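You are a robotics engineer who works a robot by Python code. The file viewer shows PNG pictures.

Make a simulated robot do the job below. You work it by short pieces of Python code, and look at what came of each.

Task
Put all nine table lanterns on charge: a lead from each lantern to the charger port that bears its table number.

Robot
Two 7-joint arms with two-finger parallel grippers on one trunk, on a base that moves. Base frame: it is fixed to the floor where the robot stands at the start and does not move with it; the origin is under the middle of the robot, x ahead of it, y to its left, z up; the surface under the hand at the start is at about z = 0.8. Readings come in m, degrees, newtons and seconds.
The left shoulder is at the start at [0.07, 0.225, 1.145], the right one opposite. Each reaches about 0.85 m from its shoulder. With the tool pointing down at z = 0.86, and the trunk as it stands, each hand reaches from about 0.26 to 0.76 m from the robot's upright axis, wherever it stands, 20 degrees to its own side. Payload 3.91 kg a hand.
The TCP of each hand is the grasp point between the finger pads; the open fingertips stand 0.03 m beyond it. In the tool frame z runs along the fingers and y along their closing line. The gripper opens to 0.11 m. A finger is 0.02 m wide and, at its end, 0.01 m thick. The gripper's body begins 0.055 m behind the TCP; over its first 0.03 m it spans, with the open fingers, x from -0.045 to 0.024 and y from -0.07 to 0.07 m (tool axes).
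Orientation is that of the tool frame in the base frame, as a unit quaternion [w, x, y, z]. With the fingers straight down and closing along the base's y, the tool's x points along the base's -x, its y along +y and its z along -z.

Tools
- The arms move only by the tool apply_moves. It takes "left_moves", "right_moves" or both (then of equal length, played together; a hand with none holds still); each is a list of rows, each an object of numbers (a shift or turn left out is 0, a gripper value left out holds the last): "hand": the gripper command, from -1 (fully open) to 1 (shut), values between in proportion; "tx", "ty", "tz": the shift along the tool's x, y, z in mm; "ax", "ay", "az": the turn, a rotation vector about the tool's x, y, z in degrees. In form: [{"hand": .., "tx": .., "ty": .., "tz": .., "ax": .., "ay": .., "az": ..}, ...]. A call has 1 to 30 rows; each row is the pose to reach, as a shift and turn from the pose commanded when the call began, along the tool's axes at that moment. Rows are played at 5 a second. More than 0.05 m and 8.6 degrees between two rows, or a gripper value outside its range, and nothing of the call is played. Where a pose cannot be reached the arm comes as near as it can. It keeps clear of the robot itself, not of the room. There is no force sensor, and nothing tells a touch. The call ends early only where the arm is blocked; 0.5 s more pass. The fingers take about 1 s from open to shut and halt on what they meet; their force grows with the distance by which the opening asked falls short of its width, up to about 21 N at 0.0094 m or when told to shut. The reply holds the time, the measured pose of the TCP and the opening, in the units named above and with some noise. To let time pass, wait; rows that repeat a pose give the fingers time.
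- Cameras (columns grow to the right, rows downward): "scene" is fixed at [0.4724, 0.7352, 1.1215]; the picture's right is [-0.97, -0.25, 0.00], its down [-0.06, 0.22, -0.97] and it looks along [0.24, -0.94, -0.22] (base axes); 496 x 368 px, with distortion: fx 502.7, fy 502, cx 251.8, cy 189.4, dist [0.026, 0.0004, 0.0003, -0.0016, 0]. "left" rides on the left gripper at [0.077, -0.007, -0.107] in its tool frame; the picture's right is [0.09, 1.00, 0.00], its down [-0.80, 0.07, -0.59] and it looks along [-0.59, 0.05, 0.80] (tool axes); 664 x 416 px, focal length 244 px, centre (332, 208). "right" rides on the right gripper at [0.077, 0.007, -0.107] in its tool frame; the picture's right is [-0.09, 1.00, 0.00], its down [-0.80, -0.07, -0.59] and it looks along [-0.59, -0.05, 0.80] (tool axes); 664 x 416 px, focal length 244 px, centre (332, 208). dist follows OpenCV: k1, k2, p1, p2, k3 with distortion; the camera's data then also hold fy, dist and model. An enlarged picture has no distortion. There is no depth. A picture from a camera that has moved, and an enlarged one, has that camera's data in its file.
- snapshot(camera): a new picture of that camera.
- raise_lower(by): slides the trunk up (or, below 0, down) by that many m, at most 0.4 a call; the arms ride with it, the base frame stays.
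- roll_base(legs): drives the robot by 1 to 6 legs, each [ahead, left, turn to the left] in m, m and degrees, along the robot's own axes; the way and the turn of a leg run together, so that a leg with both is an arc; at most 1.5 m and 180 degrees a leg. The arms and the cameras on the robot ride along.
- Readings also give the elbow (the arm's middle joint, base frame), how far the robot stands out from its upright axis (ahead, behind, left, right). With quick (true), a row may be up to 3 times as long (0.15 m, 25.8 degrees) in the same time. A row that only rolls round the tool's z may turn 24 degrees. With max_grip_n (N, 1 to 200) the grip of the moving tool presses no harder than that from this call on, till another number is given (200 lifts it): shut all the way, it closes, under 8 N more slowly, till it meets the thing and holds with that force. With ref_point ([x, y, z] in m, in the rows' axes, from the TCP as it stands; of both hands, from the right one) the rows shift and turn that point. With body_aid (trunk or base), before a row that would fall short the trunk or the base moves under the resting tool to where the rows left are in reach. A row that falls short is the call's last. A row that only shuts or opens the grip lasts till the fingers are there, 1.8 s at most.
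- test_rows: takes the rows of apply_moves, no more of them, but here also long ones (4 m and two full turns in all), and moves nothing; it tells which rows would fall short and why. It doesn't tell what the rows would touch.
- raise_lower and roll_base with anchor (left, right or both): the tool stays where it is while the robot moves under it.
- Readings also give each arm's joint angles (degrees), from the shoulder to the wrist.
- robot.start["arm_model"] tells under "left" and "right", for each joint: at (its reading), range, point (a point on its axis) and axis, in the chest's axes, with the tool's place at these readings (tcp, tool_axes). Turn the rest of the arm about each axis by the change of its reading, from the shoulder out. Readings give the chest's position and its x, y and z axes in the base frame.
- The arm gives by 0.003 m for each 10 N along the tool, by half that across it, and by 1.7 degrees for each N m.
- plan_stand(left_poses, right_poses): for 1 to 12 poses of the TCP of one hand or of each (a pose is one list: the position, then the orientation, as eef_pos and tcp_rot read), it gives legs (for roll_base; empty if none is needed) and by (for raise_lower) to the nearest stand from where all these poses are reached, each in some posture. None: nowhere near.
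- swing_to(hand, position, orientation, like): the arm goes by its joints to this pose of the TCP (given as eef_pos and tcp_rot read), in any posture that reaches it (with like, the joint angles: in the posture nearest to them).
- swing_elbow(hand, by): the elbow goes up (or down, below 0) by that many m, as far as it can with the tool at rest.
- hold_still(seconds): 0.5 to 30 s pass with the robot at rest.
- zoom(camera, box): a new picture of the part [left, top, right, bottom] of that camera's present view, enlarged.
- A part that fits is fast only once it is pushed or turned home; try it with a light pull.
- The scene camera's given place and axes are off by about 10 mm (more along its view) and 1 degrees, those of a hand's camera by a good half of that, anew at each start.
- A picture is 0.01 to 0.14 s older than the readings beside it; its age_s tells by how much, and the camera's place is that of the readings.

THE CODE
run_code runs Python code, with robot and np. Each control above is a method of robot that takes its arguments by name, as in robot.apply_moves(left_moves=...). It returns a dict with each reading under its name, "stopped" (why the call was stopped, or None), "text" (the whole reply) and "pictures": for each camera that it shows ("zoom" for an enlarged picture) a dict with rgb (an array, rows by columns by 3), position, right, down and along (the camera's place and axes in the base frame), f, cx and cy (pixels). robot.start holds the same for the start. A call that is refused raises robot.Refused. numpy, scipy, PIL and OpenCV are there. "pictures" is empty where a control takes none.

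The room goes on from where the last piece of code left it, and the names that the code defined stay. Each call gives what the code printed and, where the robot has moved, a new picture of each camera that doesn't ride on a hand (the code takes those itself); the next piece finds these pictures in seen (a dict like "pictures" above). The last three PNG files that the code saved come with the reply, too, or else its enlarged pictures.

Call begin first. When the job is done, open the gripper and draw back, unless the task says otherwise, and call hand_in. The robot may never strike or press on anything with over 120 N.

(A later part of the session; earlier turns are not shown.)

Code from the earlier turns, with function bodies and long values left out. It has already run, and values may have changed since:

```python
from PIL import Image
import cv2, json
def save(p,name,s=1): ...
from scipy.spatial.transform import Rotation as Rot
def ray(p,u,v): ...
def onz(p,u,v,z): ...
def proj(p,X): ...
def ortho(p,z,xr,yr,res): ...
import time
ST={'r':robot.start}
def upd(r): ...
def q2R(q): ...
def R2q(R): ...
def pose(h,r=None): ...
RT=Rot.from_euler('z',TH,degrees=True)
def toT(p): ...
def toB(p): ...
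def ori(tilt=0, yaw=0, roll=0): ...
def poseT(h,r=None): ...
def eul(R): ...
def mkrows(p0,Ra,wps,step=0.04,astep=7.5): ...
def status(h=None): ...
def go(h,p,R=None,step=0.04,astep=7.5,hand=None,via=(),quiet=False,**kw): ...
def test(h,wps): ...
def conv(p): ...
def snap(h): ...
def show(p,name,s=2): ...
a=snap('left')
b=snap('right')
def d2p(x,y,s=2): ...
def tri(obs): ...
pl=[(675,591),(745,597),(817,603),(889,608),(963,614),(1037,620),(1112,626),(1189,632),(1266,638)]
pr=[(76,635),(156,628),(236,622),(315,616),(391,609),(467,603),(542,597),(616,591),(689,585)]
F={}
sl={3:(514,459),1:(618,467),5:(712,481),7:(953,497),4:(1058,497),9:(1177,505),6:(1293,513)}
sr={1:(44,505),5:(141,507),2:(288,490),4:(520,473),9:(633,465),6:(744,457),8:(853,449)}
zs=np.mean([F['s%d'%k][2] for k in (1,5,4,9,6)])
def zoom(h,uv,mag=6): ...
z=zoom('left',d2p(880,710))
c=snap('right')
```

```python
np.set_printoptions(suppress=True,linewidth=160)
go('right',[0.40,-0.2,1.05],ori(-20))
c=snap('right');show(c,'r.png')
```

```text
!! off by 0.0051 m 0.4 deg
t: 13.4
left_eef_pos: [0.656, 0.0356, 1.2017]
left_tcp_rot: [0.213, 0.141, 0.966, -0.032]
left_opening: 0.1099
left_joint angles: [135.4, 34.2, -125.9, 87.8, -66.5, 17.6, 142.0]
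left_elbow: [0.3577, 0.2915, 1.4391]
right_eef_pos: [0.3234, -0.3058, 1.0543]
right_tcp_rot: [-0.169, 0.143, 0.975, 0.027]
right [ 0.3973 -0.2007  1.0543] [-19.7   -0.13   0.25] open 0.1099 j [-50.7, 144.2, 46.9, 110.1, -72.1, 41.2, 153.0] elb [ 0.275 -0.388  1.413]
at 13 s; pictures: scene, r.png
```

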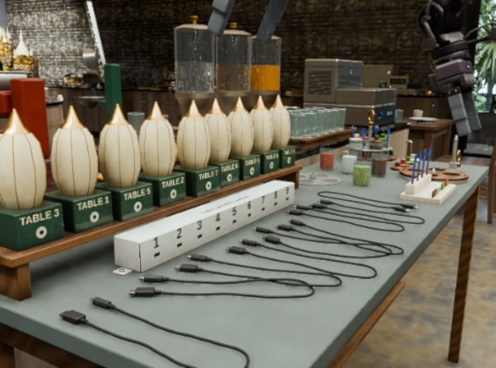

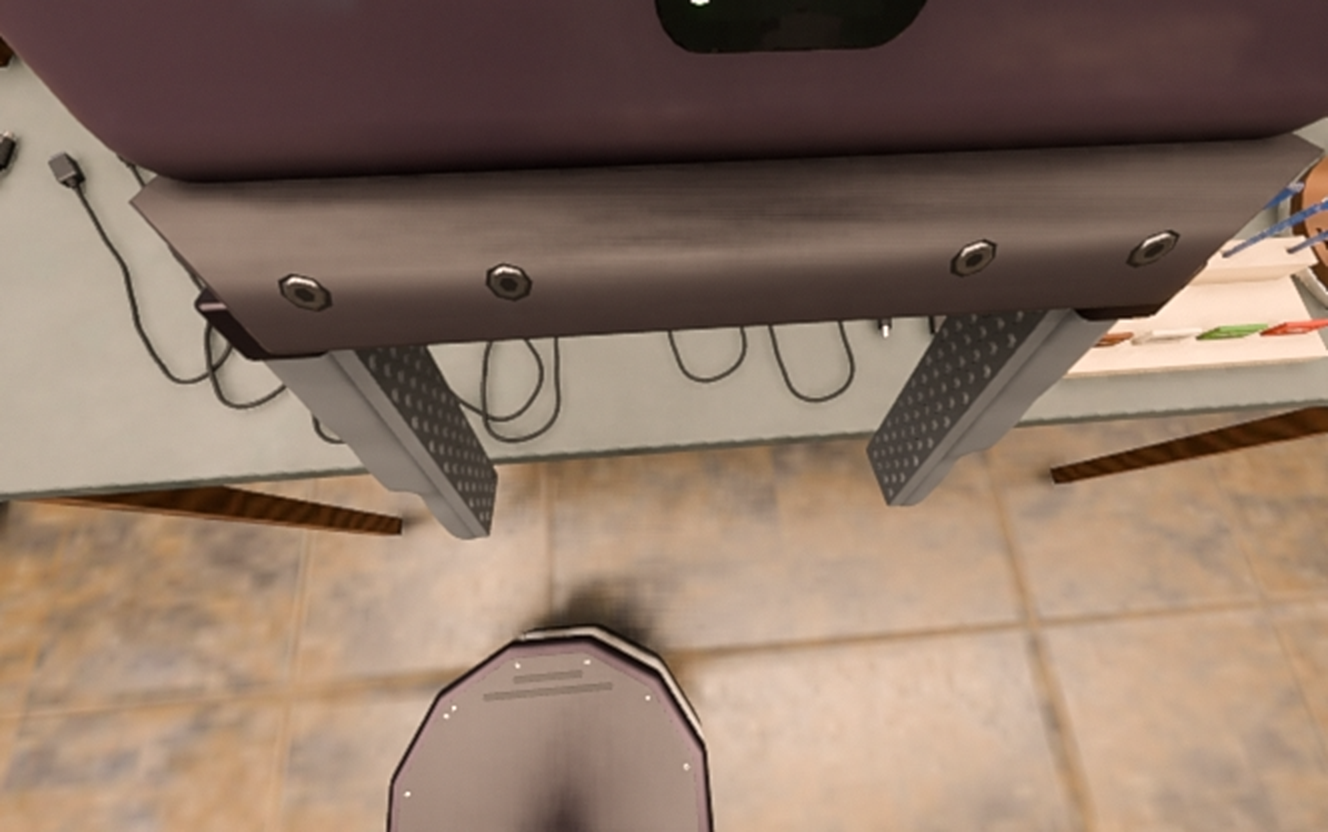

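```python
print(onz(c,*d2p(585,628),0.25),onz(c,*d2p(585,628),0.1),onz(c,*d2p(400,527),0.0),onz(c,*d2p(1055,476),0.0),onz(c,*d2p(650,450),0.79))
go('right',[0.5,-0.25,1.15],ori(15))
go('left',[0.5,0.22,1.15],ori(15))
upd(robot.roll_base(legs=[[0.13,0,0]])); print(ST['r']['text']); status()
AM=robot.start['arm_model']
def fk_chest(h,q):
    m=AM[h];R=Rot.identity();t=np.zeros(3);pts=[];axs=[]
    for i in range(7):
        ax=np.array(m['axis'][i]);ax/=np.linalg.norm(ax);pt=np.array(m['point'][i])
        pts.append(R.apply(pt)+t);axs.append(R.apply(ax))
        Ri=Rot.from_rotvec(ax*np.radians(q[i]-m['at'][i]))
        t=R.apply(pt-Ri.apply(pt))+t;R=R*Ri
    return R.apply(m['tcp'])+t,R*Rot.from_matrix(np.array(m['tool_axes']).T),np.array(pts),np.array(axs)
def chestT(r=None):
    r=r or ST['r'];return toT(np.array(r['chest position'])),RT.inv()*Rot.from_matrix(np.array(r['chest axes']).T)
def fk(h,q,ch=None):
    c,Rc=ch or chestT();p,R,pts,axs=fk_chest(h,q);return Rc.apply(p)+c,Rc*R,Rc.apply(pts)+c
for h in('left','right'):
    p,R,pts=fk(h,ST['r'][h+'_joint angles']);print(p,eul(R));print(pts.round(3))
```

```text
[ 0.25957536 -0.07000725  0.25      ] [ 0.24350186 -0.0499555   0.1       ] [0.48803273 0.38441341 0.        ] [ 0.48151997 -1.21081265  0.        ] [ 0.44760045 -0.20008119  0.79      ]
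!! off by 0.0033 m 0.3 deg
t: 15.1
left_eef_pos: [0.6556, 0.0361, 1.2028]
left_tcp_rot: [0.213, 0.141, 0.966, -0.032]
left_opening: 0.1099
left_joint angles: [135.4, 34.2, -125.9, 87.6, -66.5, 17.6, 141.9]
left_elbow: [0.3554, 0.2888, 1.4401]
right_eef_pos: [0.4098, -0.3827, 1.1474]
right_tcp_rot: [0.128, 0.141, 0.982, -0.018
right [ 0.5021 -0.2497  1.1474] [14.85  0.26  0.04] open 0.1099 j [-35.4, 133.4, 46.7, 111.3, -68.9, 19.6, 148.1] elb [ 0.207 -0.433  1.434]
!! off by 0.0030 m 0.2 deg
t: 17.0
left_eef_pos: [0.5406, 0.0653, 1.1502]
left_tcp_rot: [0.131, 0.142, 0.981, -0.019]
left_opening: 0.1099
left_joint angles: [139.2, 44.9, -124.9, 111.5, -72.4, 18.0, 152.2]
left_elbow: [0.3367, 0.343, 1.4258]
right_eef_pos: [0.4092, -0.3816, 1.1483]
right_tcp_rot: [0.127, 0.141, 0.982, -0.018
left [0.4994 0.217  1.1502] [15.21  0.13 -0.  ] open 0.1099 j [139.2, 44.9, -124.9, 111.5, -72.4, 18.0, 152.2] elb [0.225 0.425 1.426]
t: 18.4
left_eef_pos: [0.6704, 0.0274, 1.1476]
left_tcp_rot: [0.129, 0.142, 0.981, -0.018]
left_opening: 0.1099
left_joint angles: [139.5, 45.3, -124.8, 112.0, -72.6, 18.0, 152.4]
left_elbow: [0.4598, 0.3093, 1.4306]
right_eef_pos: [0.5378, -0.4186, 1.1461]
right_tcp_rot: [0.127, 0.142, 0.982, -0.019]
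right_opening: 0.1099
right_joint angles: [-34.9, 133.0, 46.7, 111.8, -69.3, 19.8, 148.2]
right_elbow: [0.1981, -0.5114, 1.4326]
trunk travel left (down, up): [-0.76, 0.18]
robot x, y, heading: [0.1252, -0.0394, -16.3]
stands out: [0.533, 0.265, 0.504, 0.514]
chest position: [0.1356, -0.0408, 1.2642]
chest axes: [[0.9584, -0.2852, -0.0086], [0.2852, 0.9585, 0.0001], [0.0082, -0.0026, 1.0]]
left [0.6346 0.2178 1.1476] [14.97  0.14  0.08] open 0.1099 j [139.5, 45.3, -124.8, 112.0, -72.6, 18.0, 152.4] elb [0.352 0.428 1.431]
right [ 0.635  -0.2475  1.1461] [14.75  0.13 -0.07] open 0.1099 j [-34.9, 133.0, 46.7, 111.8, -69.3, 19.8, 148.2] elb [ 0.336 -0.433  1.433]
[0.6304605  0.21803272 1.15047904] [15.3   0.14 -0.09]
[[0.207 0.155 1.264]
 [0.207 0.225 1.264]
 [0.248 0.289 1.312]
 [0.361 0.427 1.425]
 [0.542 0.208 1.397]
 [0.58  0.218 1.334]
 [0.595 0.218 1.281]]
[ 0.63183871 -0.24870983  1.14806792] [14.82  0.08 -0.06]
[[ 0.207 -0.155  1.264]
 [ 0.207 -0.225  1.264]
 [ 0.243 -0.291  1.314]
 [ 0.343 -0.434  1.432]
 [ 0.544 -0.235  1.394]
 [ 0.583 -0.249  1.332]
 [ 0.597 -0.249  1.279]]
at 18 s; pictures: scene
```

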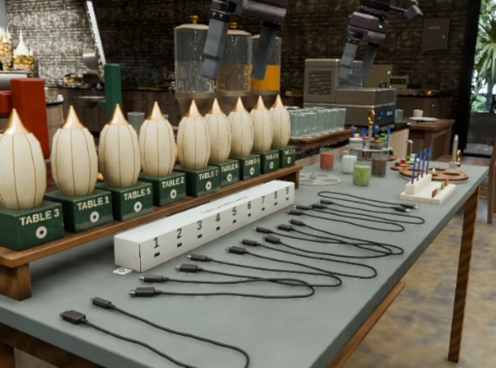

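```python
upd(robot.raise_lower(by=-0.10))
for i in range(5):
    p,R=poseT('left');p2,R2=poseT('right');print(ST['r']['t'],p.round(4),eul(R),p2.round(4),eul(R2),chestT()[0].round(4));upd(robot.hold_still(seconds=0.5))
from scipy import ndimage as ndi
def det_port(p,X,tol=0.012):
    uv=proj(p,X);dist=(X-p['position'])@p['along'];s=p['f']/dist
    g=cv2.GaussianBlur(p['rgb'].astype(np.float32).mean(2),(0,0),0.8)
    H,W=g.shape
    if not(10<uv[0]<W-10 and 10<uv[1]<H-10): return None
    r=int(0.012*s);y0,x0=max(0,int(uv[1])-r),max(0,int(uv[0])-r)
    w=g[y0:int(uv[1])+r,x0:int(uv[0])+r];hi=np.percentile(w,75);lo=np.percentile(w,1)
    if hi<70 or hi-lo<45: return None
    m=g<(hi+lo)/2;lab,n=ndi.label(m);best=None
    cs=proj(p,X+np.array([[0,.007,.003],[0,-.007,.003],[0,-.007,-.003],[0,.007,-.003]]));A=cv2.contourArea(cs.astype(np.float32))
    for i,sl in enumerate(ndi.find_objects(lab)):
        mm=lab[sl]==i+1;ar=mm.sum()
        if not 0.65*A<ar<1.45*A: continue
        if sl[0].start==0 or sl[1].start==0 or sl[0].stop==H or sl[1].stop==W: continue
        yy,xx=np.nonzero(mm);pts=np.c_[xx+sl[1].start,yy+sl[0].start]
        hull=np.zeros((H,W),np.uint8);cv2.fillConvexPoly(hull,cv2.convexHull(pts.astype(np.int32)),1)
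        if ar/hull.sum()<0.88: continue
        c=pts.mean(0)+0.5;d=np.linalg.norm(c-uv)/s
        if d<tol and(best is None or d<best[0]): best=(d,c,ar/A)
    return best
def det_sock(p,X,tol=0.014):
    uv=proj(p,X);dist=(X-p['position'])@p['along'];s=p['f']/dist
    g=cv2.GaussianBlur(p['rgb'][...,0].astype(np.float32),(0,0),0.8)
    H,W=g.shape
    if not(10<uv[0]<W-10 and 10<uv[1]<H-10): return None
    r=int(0.018*s);y0,x0=max(0,int(uv[1])-r),max(0,int(uv[0])-r)
    w=g[y0:int(uv[1])+r,x0:int(uv[0])+r];hi=np.percentile(w,95);lo=np.percentile(w,40)
    if hi<70 or hi-lo<40: return None
    m=ndi.binary_fill_holes(g>(hi*0.6+lo*0.4));lab,n=ndi.label(m);best=None
    th=np.linspace(0,2*np.pi,24,endpoint=False)
    cs=proj(p,X+0.0095*np.c_[0*th,np.cos(th),np.sin(th)]);A=cv2.contourArea(cs.astype(np.float32))
    for i,sl in enumerate(ndi.find_objects(lab)):
        mm=lab[sl]==i+1;ar=mm.sum()
        if not 0.6*A<ar<1.5*A: continue
        if sl[0].start==0 or sl[1].start==0 or sl[0].stop==H or sl[1].stop==W: continue
        yy,xx=np.nonzero(mm);pts=np.c_[xx+sl[1].start,yy+sl[0].start]
        C=np.cov(pts.T);ell=4*np.pi*np.sqrt(np.linalg.det(C))
        if abs(ell/ar-1)>0.012: continue
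        c=pts.mean(0)+0.5;d=np.linalg.norm(c-uv)/s
        if d<tol and(best is None or d<best[0]): best=(d,c,ar/A)
    return best
go('left',[0.66,0.15,1.0],ori(30));upd(robot.hold_still(seconds=1))
a=snap('left');show(a,'l.png')
t0=time.time()
for k,X in F.items():
    uv=proj(a,X)
    if 0<uv[0]<664 and 0<uv[1]<416:
        z=zoom('left',uv,4);print(k,(det_port if k[0]=='p' else det_sock)(z,X),z['position'].round(4),z['along'].round(4))
print(time.time()-t0)
```

```text
20.2 [0.6311 0.2181 1.0502] [15.33  0.13  0.01] [ 0.6328 -0.2479  1.0462] [14.99  0.23 -0.05] [0.1353 0.0003 1.1654]
20.7 [0.6313 0.2185 1.0499] [15.21  0.13 -0.  ] [ 0.6334 -0.2496  1.0468] [14.86  0.25 -0.07] [0.1355 0.0002 1.1654]
21.2 [0.6313 0.2185 1.0498] [15.21  0.13 -0.  ] [ 0.6334 -0.2496  1.0468] [14.86  0.25 -0.07] [0.1355 0.0002 1.1654]
21.7 [0.6313 0.2185 1.0498] [15.21  0.13 -0.  ] [ 0.6334 -0.2497  1.0468] [14.86  0.25 -0.07] [0.1355 0.0002 1.1654]
22.2 [0.6313 0.2185 1.0498] [15.21  0.13 -0.  ] [ 0.6334 -0.2497  1.0467] [14.86  0.25 -0.07] [0.1355 0.0002 1.1654]
left [0.6617 0.1509 0.999 ] [29.99  0.03 -0.09] open 0.1099 j [126.8, 39.0, -119.6, 116.0, -64.5, -6.1, 164.3] elb [0.402 0.4   1.304]
p1 (np.float64(0.0035418253000795295), array([329.44716243, 198.13796477]), np.float64(0.9195126023492881)) [0.5408 0.1439 1.0535] [ 0.9145  0.0502 -0.4015]
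p2 (np.float64(0.0028403874369278565), array([329.30314961, 200.1023622 ]), np.float64(0.8982877448282727)) [0.5408 0.1439 1.0535] [ 0.9145  0.0502 -0.4015]
p3 (np.float64(0.0014690321204167695), array([332.33079848, 203.56653992]), np.float64(0.9148118638155903)) [0.5408 0.1439 1.0535] [ 0.9145  0.0502 -0.4015]
p4 (np.float64(0.0007425665566506199), array([332.75092937, 205.86431227]), np.float64(0.9254354993779333)) [0.5408 0.1439 1.0535] [ 0.9145  0.0502 -0.4015]
p5 (np.float64(0.0010658617369488734), array([335.14652015, 207.23076923]), np.float64(0.916706121725668)) [0.5408 0.1439 1.0535] [ 0.9145  0.0502 -0.4015]
p6 (np.float64(0.001358436347604879), array([335.35330948, 210.25134168]), np.float64(0.9252714842406342)) [0.5408 0.1439 1.0535] [ 0.9145  0.0502 -0.4015]
p7 (np.float64(0.00214634708644111), array([336.06347826, 213.16434783]), np.float64(0.9388887170605296)) [0.5408 0.1439 1.0535] [ 0.9145  0.0502 -0.4015]
p8 (np.float64(0.0033380006686594245), array([239.47804054, 215.76013514]), np.float64(0.9496641859532831)) [0.5408 0.1439 1.0535] [ 0.9145  0.0502 -0.4015]
p9 (np.float64(0.004015993755885656), array([ 45.49170813, 218.55804312]), np.float64(0.9554596599223065)) [0.5408 0.1439 1.0535] [ 0.9145  0.0502 -0.4015]
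s1 (np.float64(0.00639627478791292), array([329.70736994, 191.87572254]), np.float64(0.8644670148086148)) [0.5408 0.1439 1.0535] [ 0.9145  0.0502 -0.4015]
s5 (np.float64(0.005007425359898509), array([329.58443272, 195.05343008]), np.float64(0.880190996330407)) [0.5408 0.1439 1.0535] [ 0.9145  0.0502 -0.4015]
s4 (np.float64(0.0007230439463756009), array([333.10135551, 206.43592113]), np.float64(0.926954885332222)) [0.5408 0.1439 1.0535] [ 0.9145  0.0502 -0.4015]
s9 (np.float64(0.003467345699784601), array([301.84743743, 209.53516091]), np.float64(0.9276956585568231)) [0.5408 0.1439 1.0535] [ 0.9145  0.0502 -0.4015]
s6 None [0.5408 0.1439 1.0535] [ 0.9145  0.0502 -0.4015]
s3 None [0.5408 0.1439 1.0535] [ 0.9145  0.0502 -0.4015]
s7 None [0.5408 0.1439 1.0535] [ 0.9145  0.0502 -0.4015]
s2 (np.float64(0.006734833907611321), array([319.10726295, 197.100538  ]), np.float64(0.917492053325699)) [0.5408 0.1439 1.0535] [ 0.9145  0.0502 -0.4015]
20.650879621505737
at 26 s; pictures: scene, l.png
```

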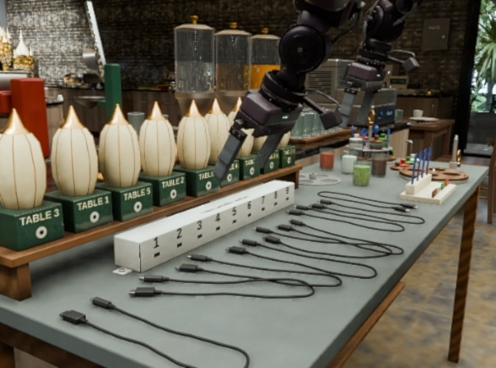

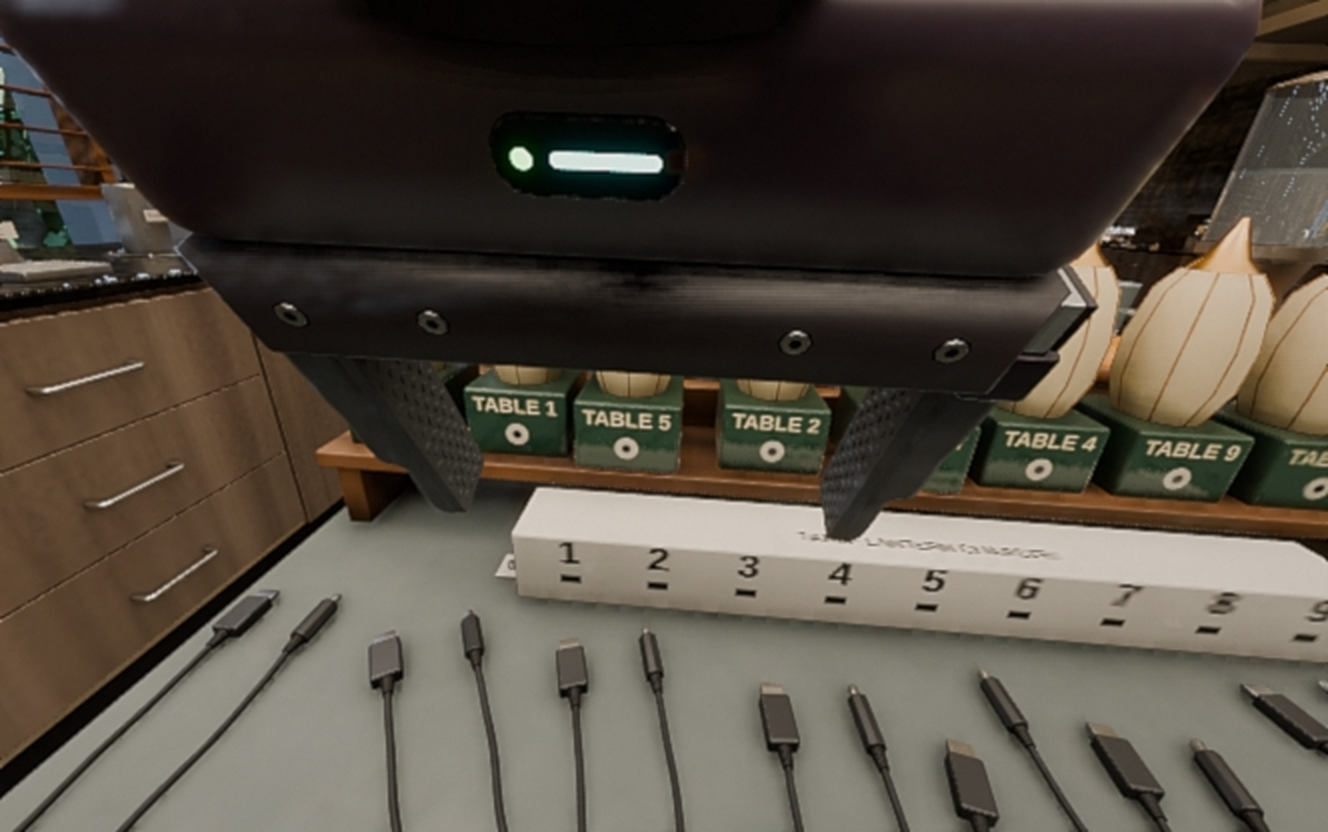

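```python
OBS=[]
def settle(s=0.6): return upd(robot.hold_still(seconds=s))
def observe(h,keys=None,mag=3.5,store=True):
    a=snap(h);a2=fix(a) if 'fix' in globals() else a
    todo={k:proj(a2,X) for k,X in F.items() if (keys is None or k in keys) and (X-a['position'])@a['along']>0.03}
    todo={k:uv for k,uv in todo.items() if 8<uv[0]<656 and 8<uv[1]<408}
    out={}
    while todo:
        k0=min(todo,key=lambda k:todo[k][0]);u0=todo[k0]
        grp=[k for k in todo if todo[k][0]-u0[0]<664/mag-50 and abs(todo[k][1]-u0[1])<(416/mag-45)/2]
        uvs=np.array([todo[k] for k in grp]);z=zoom(h,(uvs.min(0)+uvs.max(0))/2,mag);z2=fix(z) if 'fix' in globals() else z
        for k in grp:
            del todo[k];d=(det_port if k[0]=='p' else det_sock)(z2,F[k])
            if d is not None:
                o=dict(h=h,k=k,uv=d[1],cam={x:z[x] for x in z if x!='rgb'},view=a['id']);out[k]=o
                if store: OBS.append(o)
    return out
def trygo(h,p,R,**kw):
    t=test(h,[(p,R)])
    if t!='every row is in reach': print('skip',p,t[:150]);return False
    go(h,p,R,quiet=True,**kw);settle();return True
print(list(observe('left')))
for p,R in [([0.66,0.28,0.95],ori(35,-30)),([0.68,0.25,0.98],ori(15,0)),([0.66,0.15,0.95],ori(45,0,20)),([0.66,0.2,0.95],ori(35,0,-25)),([0.68,0.08,0.97],ori(25,30)),([0.72,0.2,0.93],ori(30,0)),([0.64,0.3,1.03],ori(25,0))]:
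    if trygo('left',p,R): status('left');print(list(observe('left')))
```

```text
['p7', 'p8', 'p9', 's4', 's9', 'p3', 'p4', 'p5', 'p6', 's1', 's5', 's2', 'p1', 'p2']
!! off by 0.0040 m 0.1 deg
t: 27.6
left_eef_pos: [0.709, 0.078, 0.9507]
left_tcp_rot: [0.276, 0.377, 0.876, -0.118]
left_opening: 0.1099
left_joint angles: [119.4, 75.3, -122.2, 115.4, -49.1, -0.8, 99.4]
left_elbow: [0.4191, 0.4098, 1.1988]
right_eef_pos: [0.5356, -0.4198, 1.0467]
right_tcp_rot: [0.128, 0.141, 0.982, -0.02]
r
left [0.6572 0.2774 0.9508] [ 34.94 -29.95   0.08] open 0.1099 j [119.4, 75.3, -122.2, 115.4, -49.1, -0.8, 99.4] elb [0.285 0.512 1.199]
['p3', 'p7', 'p8', 'p9', 's1', 's5', 's2', 'p1', 'p2']
left [0.6796 0.2506 0.9802] [15.13 -0.13 -0.22] open 0.1099 j [119.9, 48.3, -117.1, 100.4, -72.3, 6.7, 140.8] elb [0.39  0.439 1.266]
['p5', 'p6', 'p7', 's4', 's7', 'p1', 'p3', 'p4']
left [0.6615 0.1489 0.9491] [44.71 -0.04 20.29] open 0.1099 j [113.1, 25.5, -118.7, 116.7, -80.6, -35.5, 173.7] elb [0.461 0.337 1.269]
['p5', 'p6', 'p7', 's4', 's9', 's2', 'p2', 'p3', 'p4', 's1', 's5', 's3', 'p1']
left [0.66   0.2007 0.9509] [ 35.49  -0.17 -25.1 ] open 0.1099 j [107.5, 70.9, -113.1, 121.1, -40.6, -11.1, 143.4] elb [0.311 0.503 1.191]
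['p7', 'p8', 's6', 's8', 'p5', 'p6', 's4', 's9', 'p2', 'p3', 's7', 's2', 'p4', 's5', 'p1']
skip [0.68, 0.08, 0.97] left hand would fall short: row 2 (row 2: joint 5, 7 at its end (1 is at the shoulder); short by 0.057 m and 18.0 degrees; another posture of the arm 
left [0.7215 0.2011 0.9301] [29.86 -0.27  0.1 ] open 0.1099 j [110.2, 44.6, -116.1, 102.7, -58.9, -13.7, 145.7] elb [0.417 0.422 1.232]
['p4', 'p5', 'p6', 's4', 's7', 's5', 'p1', 'p2', 'p3']
!! off by 0.0040 m 0.2 deg
t: 38.5
left_eef_pos: [0.6967, 0.1062, 1.0329]
left_tcp_rot: [0.213, 0.14, 0.966, -0.032]
left_opening: 0.1099
left_joint angles: [127.1, 66.7, -112.0, 115.3, -78.1, -0.3, 137.6]
left_elbow: [0.4421, 0.3809, 1.24]
right_eef_pos: [0.5354, -0.4174, 1.0484]
right_tcp_rot: [0.128, 0.141, 0.982, -0.019]

left [0.6376 0.3006 1.0325] [24.87 -0.01  0.01] open 0.1099 j [127.1, 66.6, -112.0, 115.3, -78.2, -0.4, 137.7] elb [0.316 0.495 1.241]
['p4', 'p5', 'p6', 'p7', 's4', 's7', 'p1', 'p2', 'p3', 's1', 's5', 's3']
at 39 s; pictures: scene, 133_zoom.png, 134_zoom.png, 135_zoom.png
```

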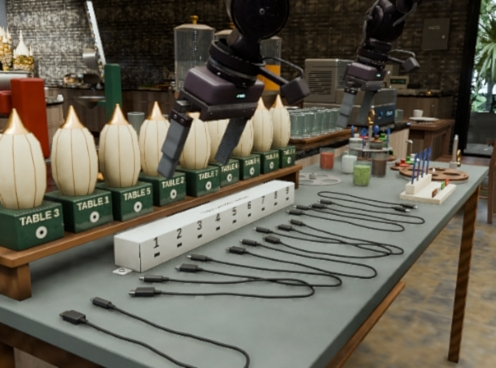

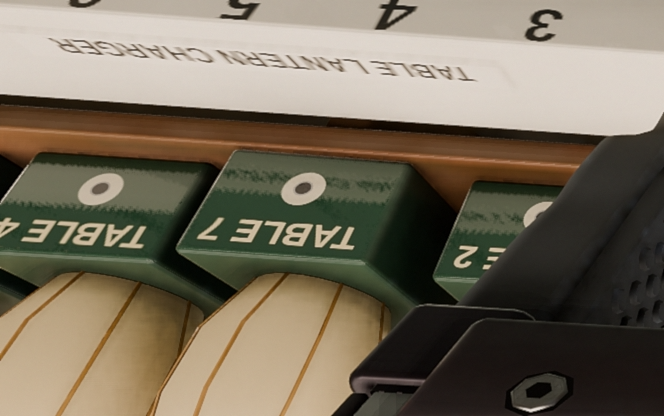

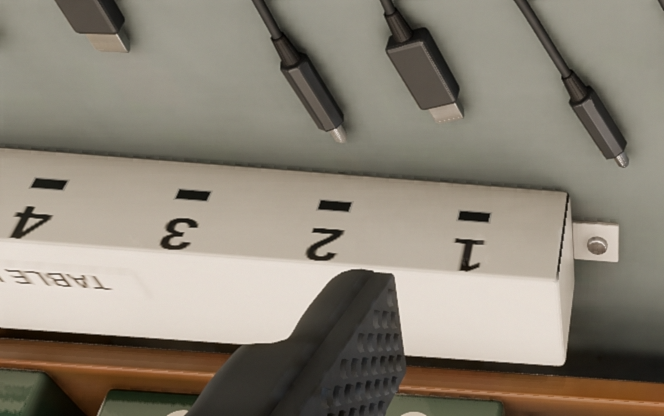

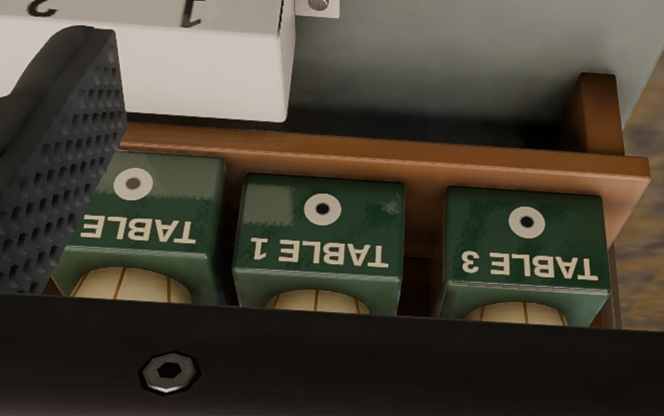

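```python
def go(h,p,R=None,step=0.04,astep=7.5,hand=None,via=(),quiet=False,tol=0.006,**kw):
    p0,Ra=poseT(h)
    if R is None: R=Ra
    rows=mkrows(p0,Ra,list(via)+[(p,R)],step,astep)
    assert len(rows)<=30,len(rows)
    if hand is not None:
        for x in rows: x['hand']=hand
    r=upd(robot.apply_moves(**{h+'_moves':rows},**kw))
    p1,R1=poseT(h); e=np.linalg.norm(p1-np.asarray(p)); ea=np.degrees((R1.inv()*R).magnitude())
    if e>tol or ea>1.5: print('!! off by %.4f m %.1f deg'%(e,ea)); status(h)
    elif not quiet: status(h)
    return r
trygo('left',[0.62,0.34,1.05],ori(25,0))
for p,R in [([0.66,-0.17,1.0],ori(30,0)),([0.66,-0.3,0.95],ori(35,30)),([0.68,-0.27,0.98],ori(15,0)),([0.66,-0.2,0.95],ori(45,0,-18)),([0.66,-0.22,0.95],ori(35,0,25)),([0.68,-0.25,0.97],ori(25,-18)),([0.72,-0.2,0.93],ori(30,0)),([0.64,-0.36,1.03],ori(25,0))]:
    if trygo('right',p,R): status('right');print(list(observe('right')))
from scipy.optimize import least_squares
def corr(c,x):
    M=np.array([c['right'],c['down'],c['along']]).T
    U,_,Vt=np.linalg.svd(M);M=U@Vt
    M2=M@Rot.from_rotvec(x[3:6]).as_matrix();q=dict(c)
    q['position']=c['position']+M@x[:3];q['right'],q['down'],q['along']=M2.T
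    return q
def bundle(OBS,ff=False):
    keys=sorted({o['k'] for o in OBS})
    def res(x):
        out=[]
        for o in OBS:
            i=0 if o['h']=='left' else 1
            c=corr(o['cam'],x[6*i:6*i+6]);X=x[14+3*keys.index(o['k']):][:3]
            c['f']=c['f']*(1+x[12+i])
            out.append((proj(c,X)-o['uv'])/c['f']*((X-c['position'])@c['along'])*1000)
        return np.r_[np.ravel(out),x[12:14]*(1 if ff else 1e5)]
    x0=np.r_[np.zeros(14),np.ravel([F[k] for k in keys])]
    s=least_squares(res,x0,loss='soft_l1',f_scale=0.3,x_scale=0.001)
    return s,keys
s,keys=bundle(OBS)
print('rms mm',np.sqrt(np.mean(s.fun**2)),np.abs(s.fun).max())
for i in range(2): print(s.x[6*i:6*i+3]*1000,np.degrees(s.x[6*i+3:6*i+6]))
for j,k in enumerate(keys): print(k,s.x[14+3*j:][:3].round(4),sum(o['k']==k for o in OBS))
rr=s.fun[:-2].reshape(-1,2)
for v in sorted({o['view'] for o in OBS}):
    m=[o['view']==v for o in OBS];print(v,rr[m].mean(0).round(2),rr[m].std(0).round(2))
Image.new('RGB',(8,8)).save('n.png')
```

```text
right [ 0.6611 -0.1724  1.0011] [29.98  0.06  0.02] open 0.1099 j [-46.7, 139.8, 52.0, 117.5, -59.2, -3.9, 162.9] elb [ 0.386 -0.405  1.32 ]
['s9', 's6', 'p6', 'p7', 'p8', 'p9', 's4', 's2', 'p3', 'p4', 'p5', 'p1', 'p2', 's1', 's5']
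right [ 0.6586 -0.2991  0.9482] [35.04 29.61 -0.01] open 0.1099 j [-42.9, 106.0, 35.9, 114.2, -42.8, 2.9, 98.7] elb [ 0.278 -0.508  1.226]
['s6', 's8', 'p6', 'p7', 'p8', 'p9', 's4', 's9', 's7', 'p1', 'p2']
right [ 0.6799 -0.2691  0.9811] [14.72  0.39  0.12] open 0.1099 j [-47.6, 134.5, 45.7, 101.5, -62.7, 14.0, 141.6] elb [ 0.371 -0.429  1.299]
['p8', 'p9', 'p4', 'p5', 'p6', 's2', 'p3']
right [ 0.6598 -0.2008  0.9483] [ 45.15  -0.04 -18.16] open 0.1099 j [-58.2, 145.1, 50.2, 122.4, -67.7, -36.1, 165.9] elb [ 0.425 -0.383  1.285]
['s9', 's6', 's8', 'p7', 'p8', 'p9', 's4', 'p4', 'p5', 'p6', 's5', 'p3']
right [ 0.6623 -0.2194  0.9502] [35.07 -0.21 24.73] open 0.1099 j [-51.3, 111.4, 42.0, 120.7, -33.1, -6.8, 144.9] elb [ 0.305 -0.502  1.23 ]
['s8', 's9', 'p8', 'p9', 's4', 'p6', 'p7', 'p4', 'p5', 's5', 's2', 'p1', 'p2', 'p3', 's1', 's3']
right [ 0.6772 -0.2504  0.9705] [ 24.72 -18.     0.21] open 0.1099 j [-48.4, 137.8, 45.5, 109.4, -61.7, -1.0, 169.2] elb [ 0.383 -0.417  1.304]
['s9', 's6', 's8', 'p7', 'p8', 'p9', 's7', 'p5', 'p6']
right [ 0.7217 -0.2006  0.9305] [30.01  0.   -0.19] open 0.1099 j [-56.5, 143.4, 44.4, 103.9, -46.8, -7.1, 153.4] elb [ 0.417 -0.39   1.288]
['s6', 'p7', 'p8', 'p9', 's4', 's9', 'p4', 'p5', 'p6', 's2', 'p3']
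right [ 0.6399 -0.3607  1.0286] [25.29  0.28  0.25] open 0.1099 j [-25.1, 113.0, 33.1, 112.4, -66.4, 6.2, 129.3] elb [ 0.27  -0.496  1.27 ]
['s9', 's6', 's8', 'p6', 'p7', 'p8', 'p9', 's7', 's2', 'p3', 'p4', 'p5']
rms mm 0.7842802381303156 3.632268365366465
[-4.12539056  4.92114115 -1.36876847] [-0.34462175 -0.21407425  0.37535517]
[ 7.46485803  1.94776563 14.08939154] [ 0.08212744  0.25558654 -0.42053261]
p1 [0.8032 0.2124 0.8193] 10
p2 [0.8031 0.1522 0.8195] 9
p3 [0.8033 0.0919 0.8197] 13
p4 [0.8033 0.0318 0.8199] 12
p5 [ 0.8033 -0.0281  0.8202] 13
p6 [ 0.8033 -0.0881  0.8203] 14
p7 [ 0.8032 -0.1481  0.8206] 13
p8 [ 0.8037 -0.2082  0.8204] 11
p9 [ 0.8041 -0.2686  0.8202] 10
s1 [0.8843 0.2731 0.8873] 6
s2 [0.8842 0.0722 0.8878] 9
s3 [0.8844 0.3736 0.887 ] 3
s4 [ 0.8842 -0.128   0.8883] 11
s5 [0.8721 0.1843 0.8875] 9
s6 [ 0.8845 -0.3282  0.8889] 7
s7 [ 0.8717 -0.0292  0.8887] 7
s8 [ 0.8853 -0.4288  0.8885] 6
s9 [ 0.8839 -0.228   0.8889] 10
5 [-0.14  0.33] [0.24 0.21]
6 [-0.04  0.7 ] [0.13 0.43]
7 [ 1.46 -0.1 ] [0.66 0.3 ]
8 [-0.54 -1.16] [0.63 0.25]
9 [ 0.55 -0.68] [0.32 0.37]
10 [-0.96  0.49] [0.21 0.15]
11 [-0.02  0.11] [0.44 0.1 ]
12 [-0.13 -1.14] [0.18 0.25]
13 [-0.36  0.02] [0.24 0.25]
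14 [ 1.48 -0.11] [0.15 0.18]
15 [0.   1.03] [0.33 0.17]
16 [0.51 0.35] [0.77 0.88]
17 [-0.58 -0.18] [0.18 0.08]
18 [1.84 0.2 ] [0.11 0.15]
19 [-0.4  -0.06] [0.35 0.14]
at 58 s; pictures: scene, n.png
```

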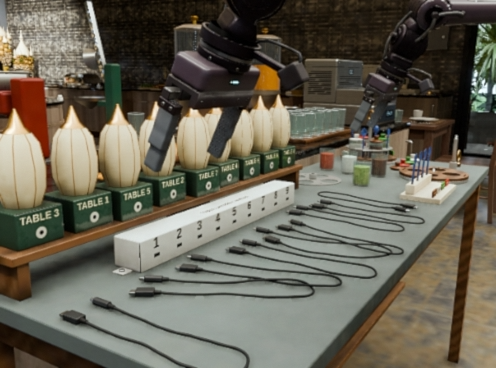

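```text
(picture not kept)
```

```python
def bundle2(OBS):
    socks=sorted({o['k'] for o in OBS if o['k'][0]=='s'});views=sorted({o['view'] for o in OBS})
    Ms=[np.array([o['cam']['right'],o['cam']['down'],o['cam']['along']]).T for o in OBS]
    Ms=np.array([np.linalg.svd(M)[0]@np.linalg.svd(M)[2] for M in Ms]);Ps=np.array([o['cam']['position'] for o in OBS])
    hi=np.array([o['h']=='right' for o in OBS],int);vi=np.array([views.index(o['view']) for o in OBS])
    nuv=np.array([(o['uv']-[o['cam']['cx'],o['cam']['cy']])/o['cam']['f'] for o in OBS])
    def pts(x):
        D={'p%d'%(i+1):x[12:15]+0.06*(4-i)*np.array([-np.sin(x[15]),np.cos(x[15]),0]) for i in range(9)}
        for j,k in enumerate(socks): D[k]=np.r_[x[17+2*j:19+2*j],x[16]]
        return D
    n0=17+2*len(socks)
    def res(x):
        D=pts(x);X=np.array([D[o['k']] for o in OBS]);c=x[:12].reshape(2,6)[hi]+x[n0:].reshape(-1,6)[vi]
        l=np.einsum('nij,ni->nj',Ms,X-Ps)-c[:,:3];l=Rot.from_rotvec(c[:,3:]).inv().apply(l)
        e=(l[:,:2]/l[:,2:]-nuv)/0.0004
        return np.r_[e.ravel(),(x[n0:].reshape(-1,6)/[.0007,.0007,.0007,.002,.002,.002]).ravel()]
    x0=np.r_[np.zeros(12),F['p5'],0,0.888,np.ravel([F[k][:2] for k in socks]),np.zeros(6*len(views))]
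    s=least_squares(res,x0,loss='soft_l1',f_scale=2,x_scale=0.001)
    return s,pts(s.x),n0
s,D,n0=bundle2(OBS)
sd=np.sqrt(np.diag(np.linalg.inv(s.jac.T@s.jac)))
print('rms',np.sqrt(np.mean(s.fun[:2*len(OBS)]**2)))
for i in range(2): print(s.x[6*i:6*i+3]*1000,np.degrees(s.x[6*i+3:6*i+6]),sd[6*i:6*i+3]*1000,np.degrees(sd[6*i+3:6*i+6]))
print(np.degrees(s.x[15]));print({k:v.round(4) for k,v in D.items()})
print((s.x[n0:].reshape(-1,6)*[1000,1000,1000,57.3,57.3,57.3]).round(2))
CAL={'left':s.x[:6].copy(),'right':s.x[6:12].copy()};F.update(D)
def fix(p): return corr(p,CAL[p['cam']])
def grip(h,opening=None,hand=None,n=1,**kw):
    if hand is None: hand=1-2*opening/0.11
    r=upd(robot.apply_moves(**{h+'_moves':[{'hand':float(hand)}]*n},**kw));return r[h+'_opening']
def toolpt(h,v):
    p,R=poseT(h);return p+R.apply(v)
def draw(p,pts=(),lines=(),s=1.5,col=(255,0,0)):
    im=cv2.resize(p['rgb'],None,fx=s,fy=s,interpolation=cv2.INTER_CUBIC)
    for X in pts:
        u=proj(p,X)*s-0.5;cv2.drawMarker(im,(int(round(u[0])),int(round(u[1]))),col,cv2.MARKER_CROSS,9,1)
    for A,B in lines:
        u=(proj(p,A)*s-0.5)*16;v=(proj(p,B)*s-0.5)*16;cv2.line(im,(int(u[0]),int(u[1])),(int(v[0]),int(v[1])),(0,255,0),1,cv2.LINE_AA,4)
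    return im if p.get('cam')=='scene' else im[::-1,::-1]
for h in('left','right'):
    o=grip(h,0.03);settle();o=ST['r'][h+'_opening'];print(o)
    a=fix(snap(h));z=fix(zoom(h,proj(a,toolpt(h,[0,0,0.015])),4))
    pts=[toolpt(h,[x,y*o/2,zz]) for x in(-.01,.01) for y in(-1,1) for zz in(0,.03)]
    Image.fromarray(draw(z,pts,s=2)).save(h+'.png')
```

```text
rms 2.081710321341622
[-4.1437809   6.20570886  0.45103234] [-0.25170856 -0.40244281  0.4180091 ] [0.80640832 0.89005064 0.95046735] [0.10711791 0.09815388 0.05927086]
[ 6.80207958  1.8705694  14.51674054] [ 0.01667798  0.36699262 -0.28598266] [0.78246732 0.86265557 0.89664196] [0.10287672 0.09783267 0.05614704]
0.03772700135326061
{'p1': array([0.8032, 0.2116, 0.8211]), 'p2': array([0.8033, 0.1516, 0.8211]), 'p3': array([0.8033, 0.0916, 0.8211]), 'p4': array([0.8034, 0.0316, 0.8211]), 'p5': array([ 0.8034, -0.0284,  0.8211]), 'p6': array([ 0.8034, -0.0884,  0.8211]), 'p7': array([ 0.8035, -0.1484,  0.8211]), 'p8': array([ 0.8035, -0.2084,  0.8211]), 'p9': array([ 0.8036, -0.2684,  0.8211]), 's1': array([0.8836, 0.2717, 0.8891]), 's2': array([0.8837, 0.0717, 0.8891]), 's3': array([0.8835, 0.3717, 0.8891]), 's4': array([ 0.8839, -0.1284,  0.8891]), 's5': array([0.8716, 0.1833, 0.8891]), 's6': array([ 0.884 , -0.3283,  0.8891]), 's7': array([ 0.8719, -0.03  ,  0.8891]), 's8': array([ 0.884 , -0.4283,  0.8891]), 's9': array([ 0.8839, -0.2284,  0.8891])}
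[[ 0.12  0.15 -0.72 -0.09 -0.01  0.11]
 [ 0.14  0.31  0.14 -0.12  0.03 -0.04]
 [-0.36 -0.24  0.9   0.07  0.08 -0.08]
 [-0.3  -0.31  0.23  0.08  0.01  0.06]
 [ 0.68 -0.95  0.59  0.09 -0.02 -0.09]
 [-0.76  0.7  -0.84  0.   -0.04  0.02]
 [ 0.46  0.25 -0.32 -0.04 -0.05  0.01]
 [-0.5  -0.53 -0.41  0.04 -0.01 -0.05]
 [-0.3  -0.04  0.31 -0.02 -0.06  0.03]
 [ 0.5  -0.21  0.14  0.05  0.13  0.07]
 [-0.51  0.61  0.15 -0.08 -0.    0.01]
 [ 0.1  -0.08  0.22 -0.04  0.05  0.02]
 [-0.16 -0.02 -0.18  0.04 -0.11 -0.02]
 [ 1.36  0.48 -0.45 -0.01  0.05 -0.01]
 [-0.14 -0.16  0.19  0.02 -0.04 -0.05]]
0.0295
0.03
at 62 s; pictures: scene, left.png, right.png
```

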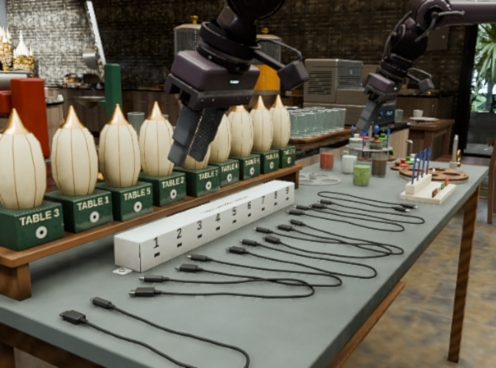

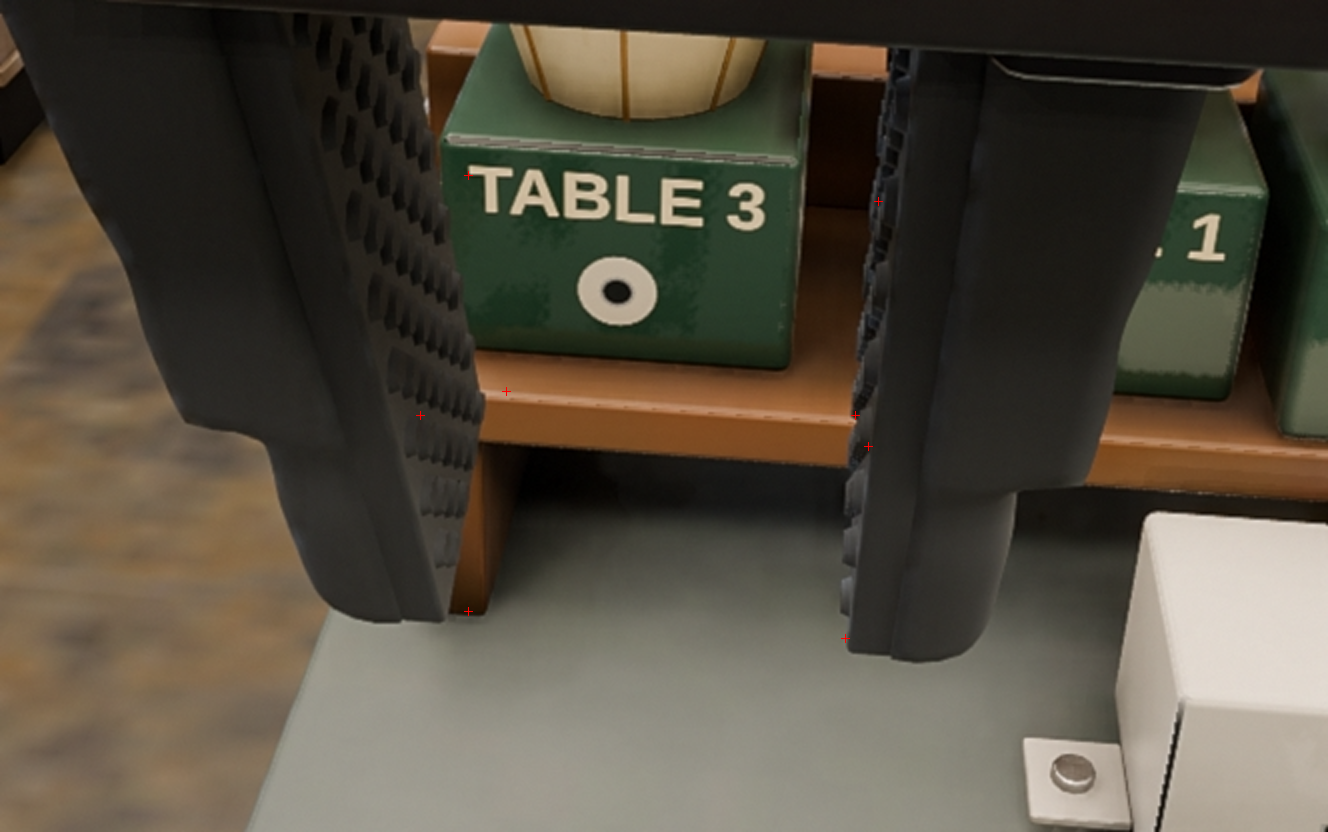

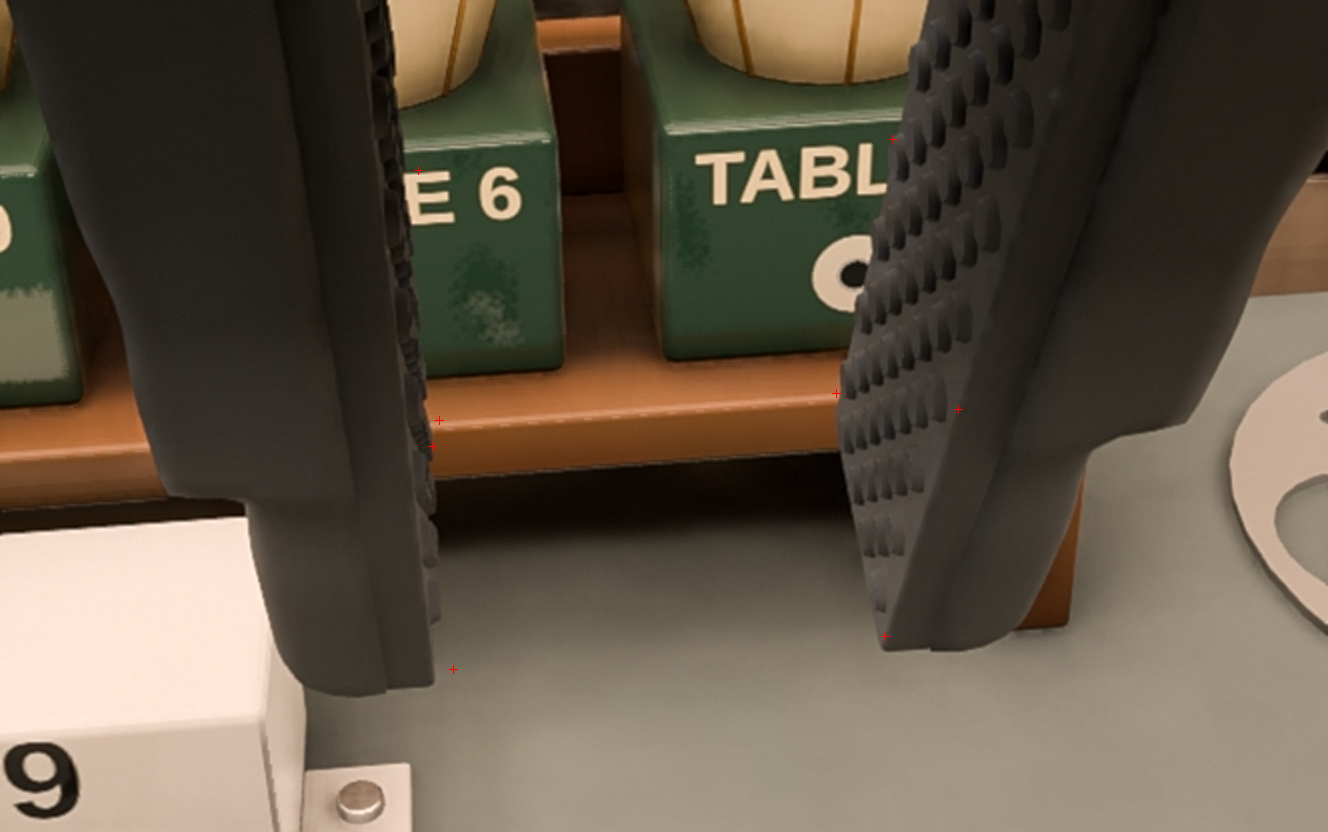

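```python
def locate(h,keys,mag=4,verbose=True):
    out=observe(h,keys,mag,store=False);os_=list(out.values())
    def res(x):
        e=[(proj(corr(o['cam'],CAL[h]+x),F[o['k']])-o['uv'])/o['cam']['f']/0.0005 for o in os_]
        return np.r_[np.ravel(e),x/[.001,.001,.001,.002,.002,.002]]
    s=least_squares(res,np.zeros(6),x_scale=0.001,loss='soft_l1',f_scale=2)
    if verbose: print('loc',list(out),(s.x*[1000,1000,1000,57.3,57.3,57.3]).round(2),'rms',np.sqrt(np.mean(s.fun[:-6]**2)).round(2) if os_ else None)
    return CAL[h]+s.x
PK=['p%d'%i for i in range(1,10)]
grip('right',hand=-1)
trygo('right',[0.72,-0.24,0.90],ori(15,0));status('right')
x1=locate('right',PK);a1=corr(snap('right'),x1);show(a1,'r.png',1.5)
z1=corr(zoom('right',proj(a1,np.array([0.75,-0.25,0.80])),4),x1);show(z1,'z1.png')
trygo('right',[0.72,-0.14,0.90],ori(25,-15));status('right')
x2=locate('right',PK);a2=corr(snap('right'),x2)
z2=corr(zoom('right',proj(a2,np.array([0.75,-0.25,0.80])),4),x2);show(z2,'z2.png')
```

```text
right [ 0.7214 -0.2388  0.8979] [15.34 -0.11 -0.07] open 0.1098 j [-60.2, 145.3, 42.3, 92.0, -50.3, 10.3, 146.1] elb [ 0.428 -0.385  1.277]
loc ['p8', 'p9', 'p6', 'p4', 'p5'] [ 0.11  0.38 -0.28 -0.01  0.09  0.04] rms 0.24
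skip [0.72, -0.14, 0.9] right hand would fall short: row 1 (row 1: joint 1, 2 at its end (1 is at the shoulder); short by 0.056 m and 10.0 degrees; another posture of the arm
right [ 0.7214 -0.2388  0.8979] [15.34 -0.11 -0.07] open 0.1098 j [-60.2, 145.3, 42.3, 92.0, -50.3, 10.3, 146.1] elb [ 0.428 -0.385  1.277]
loc ['p8', 'p9', 'p6', 'p4', 'p5'] [ 0.11  0.38 -0.31 -0.01  0.09  0.04] rms 0.24
at 66 s; pictures: scene, r.png, z1.png, z2.png
```

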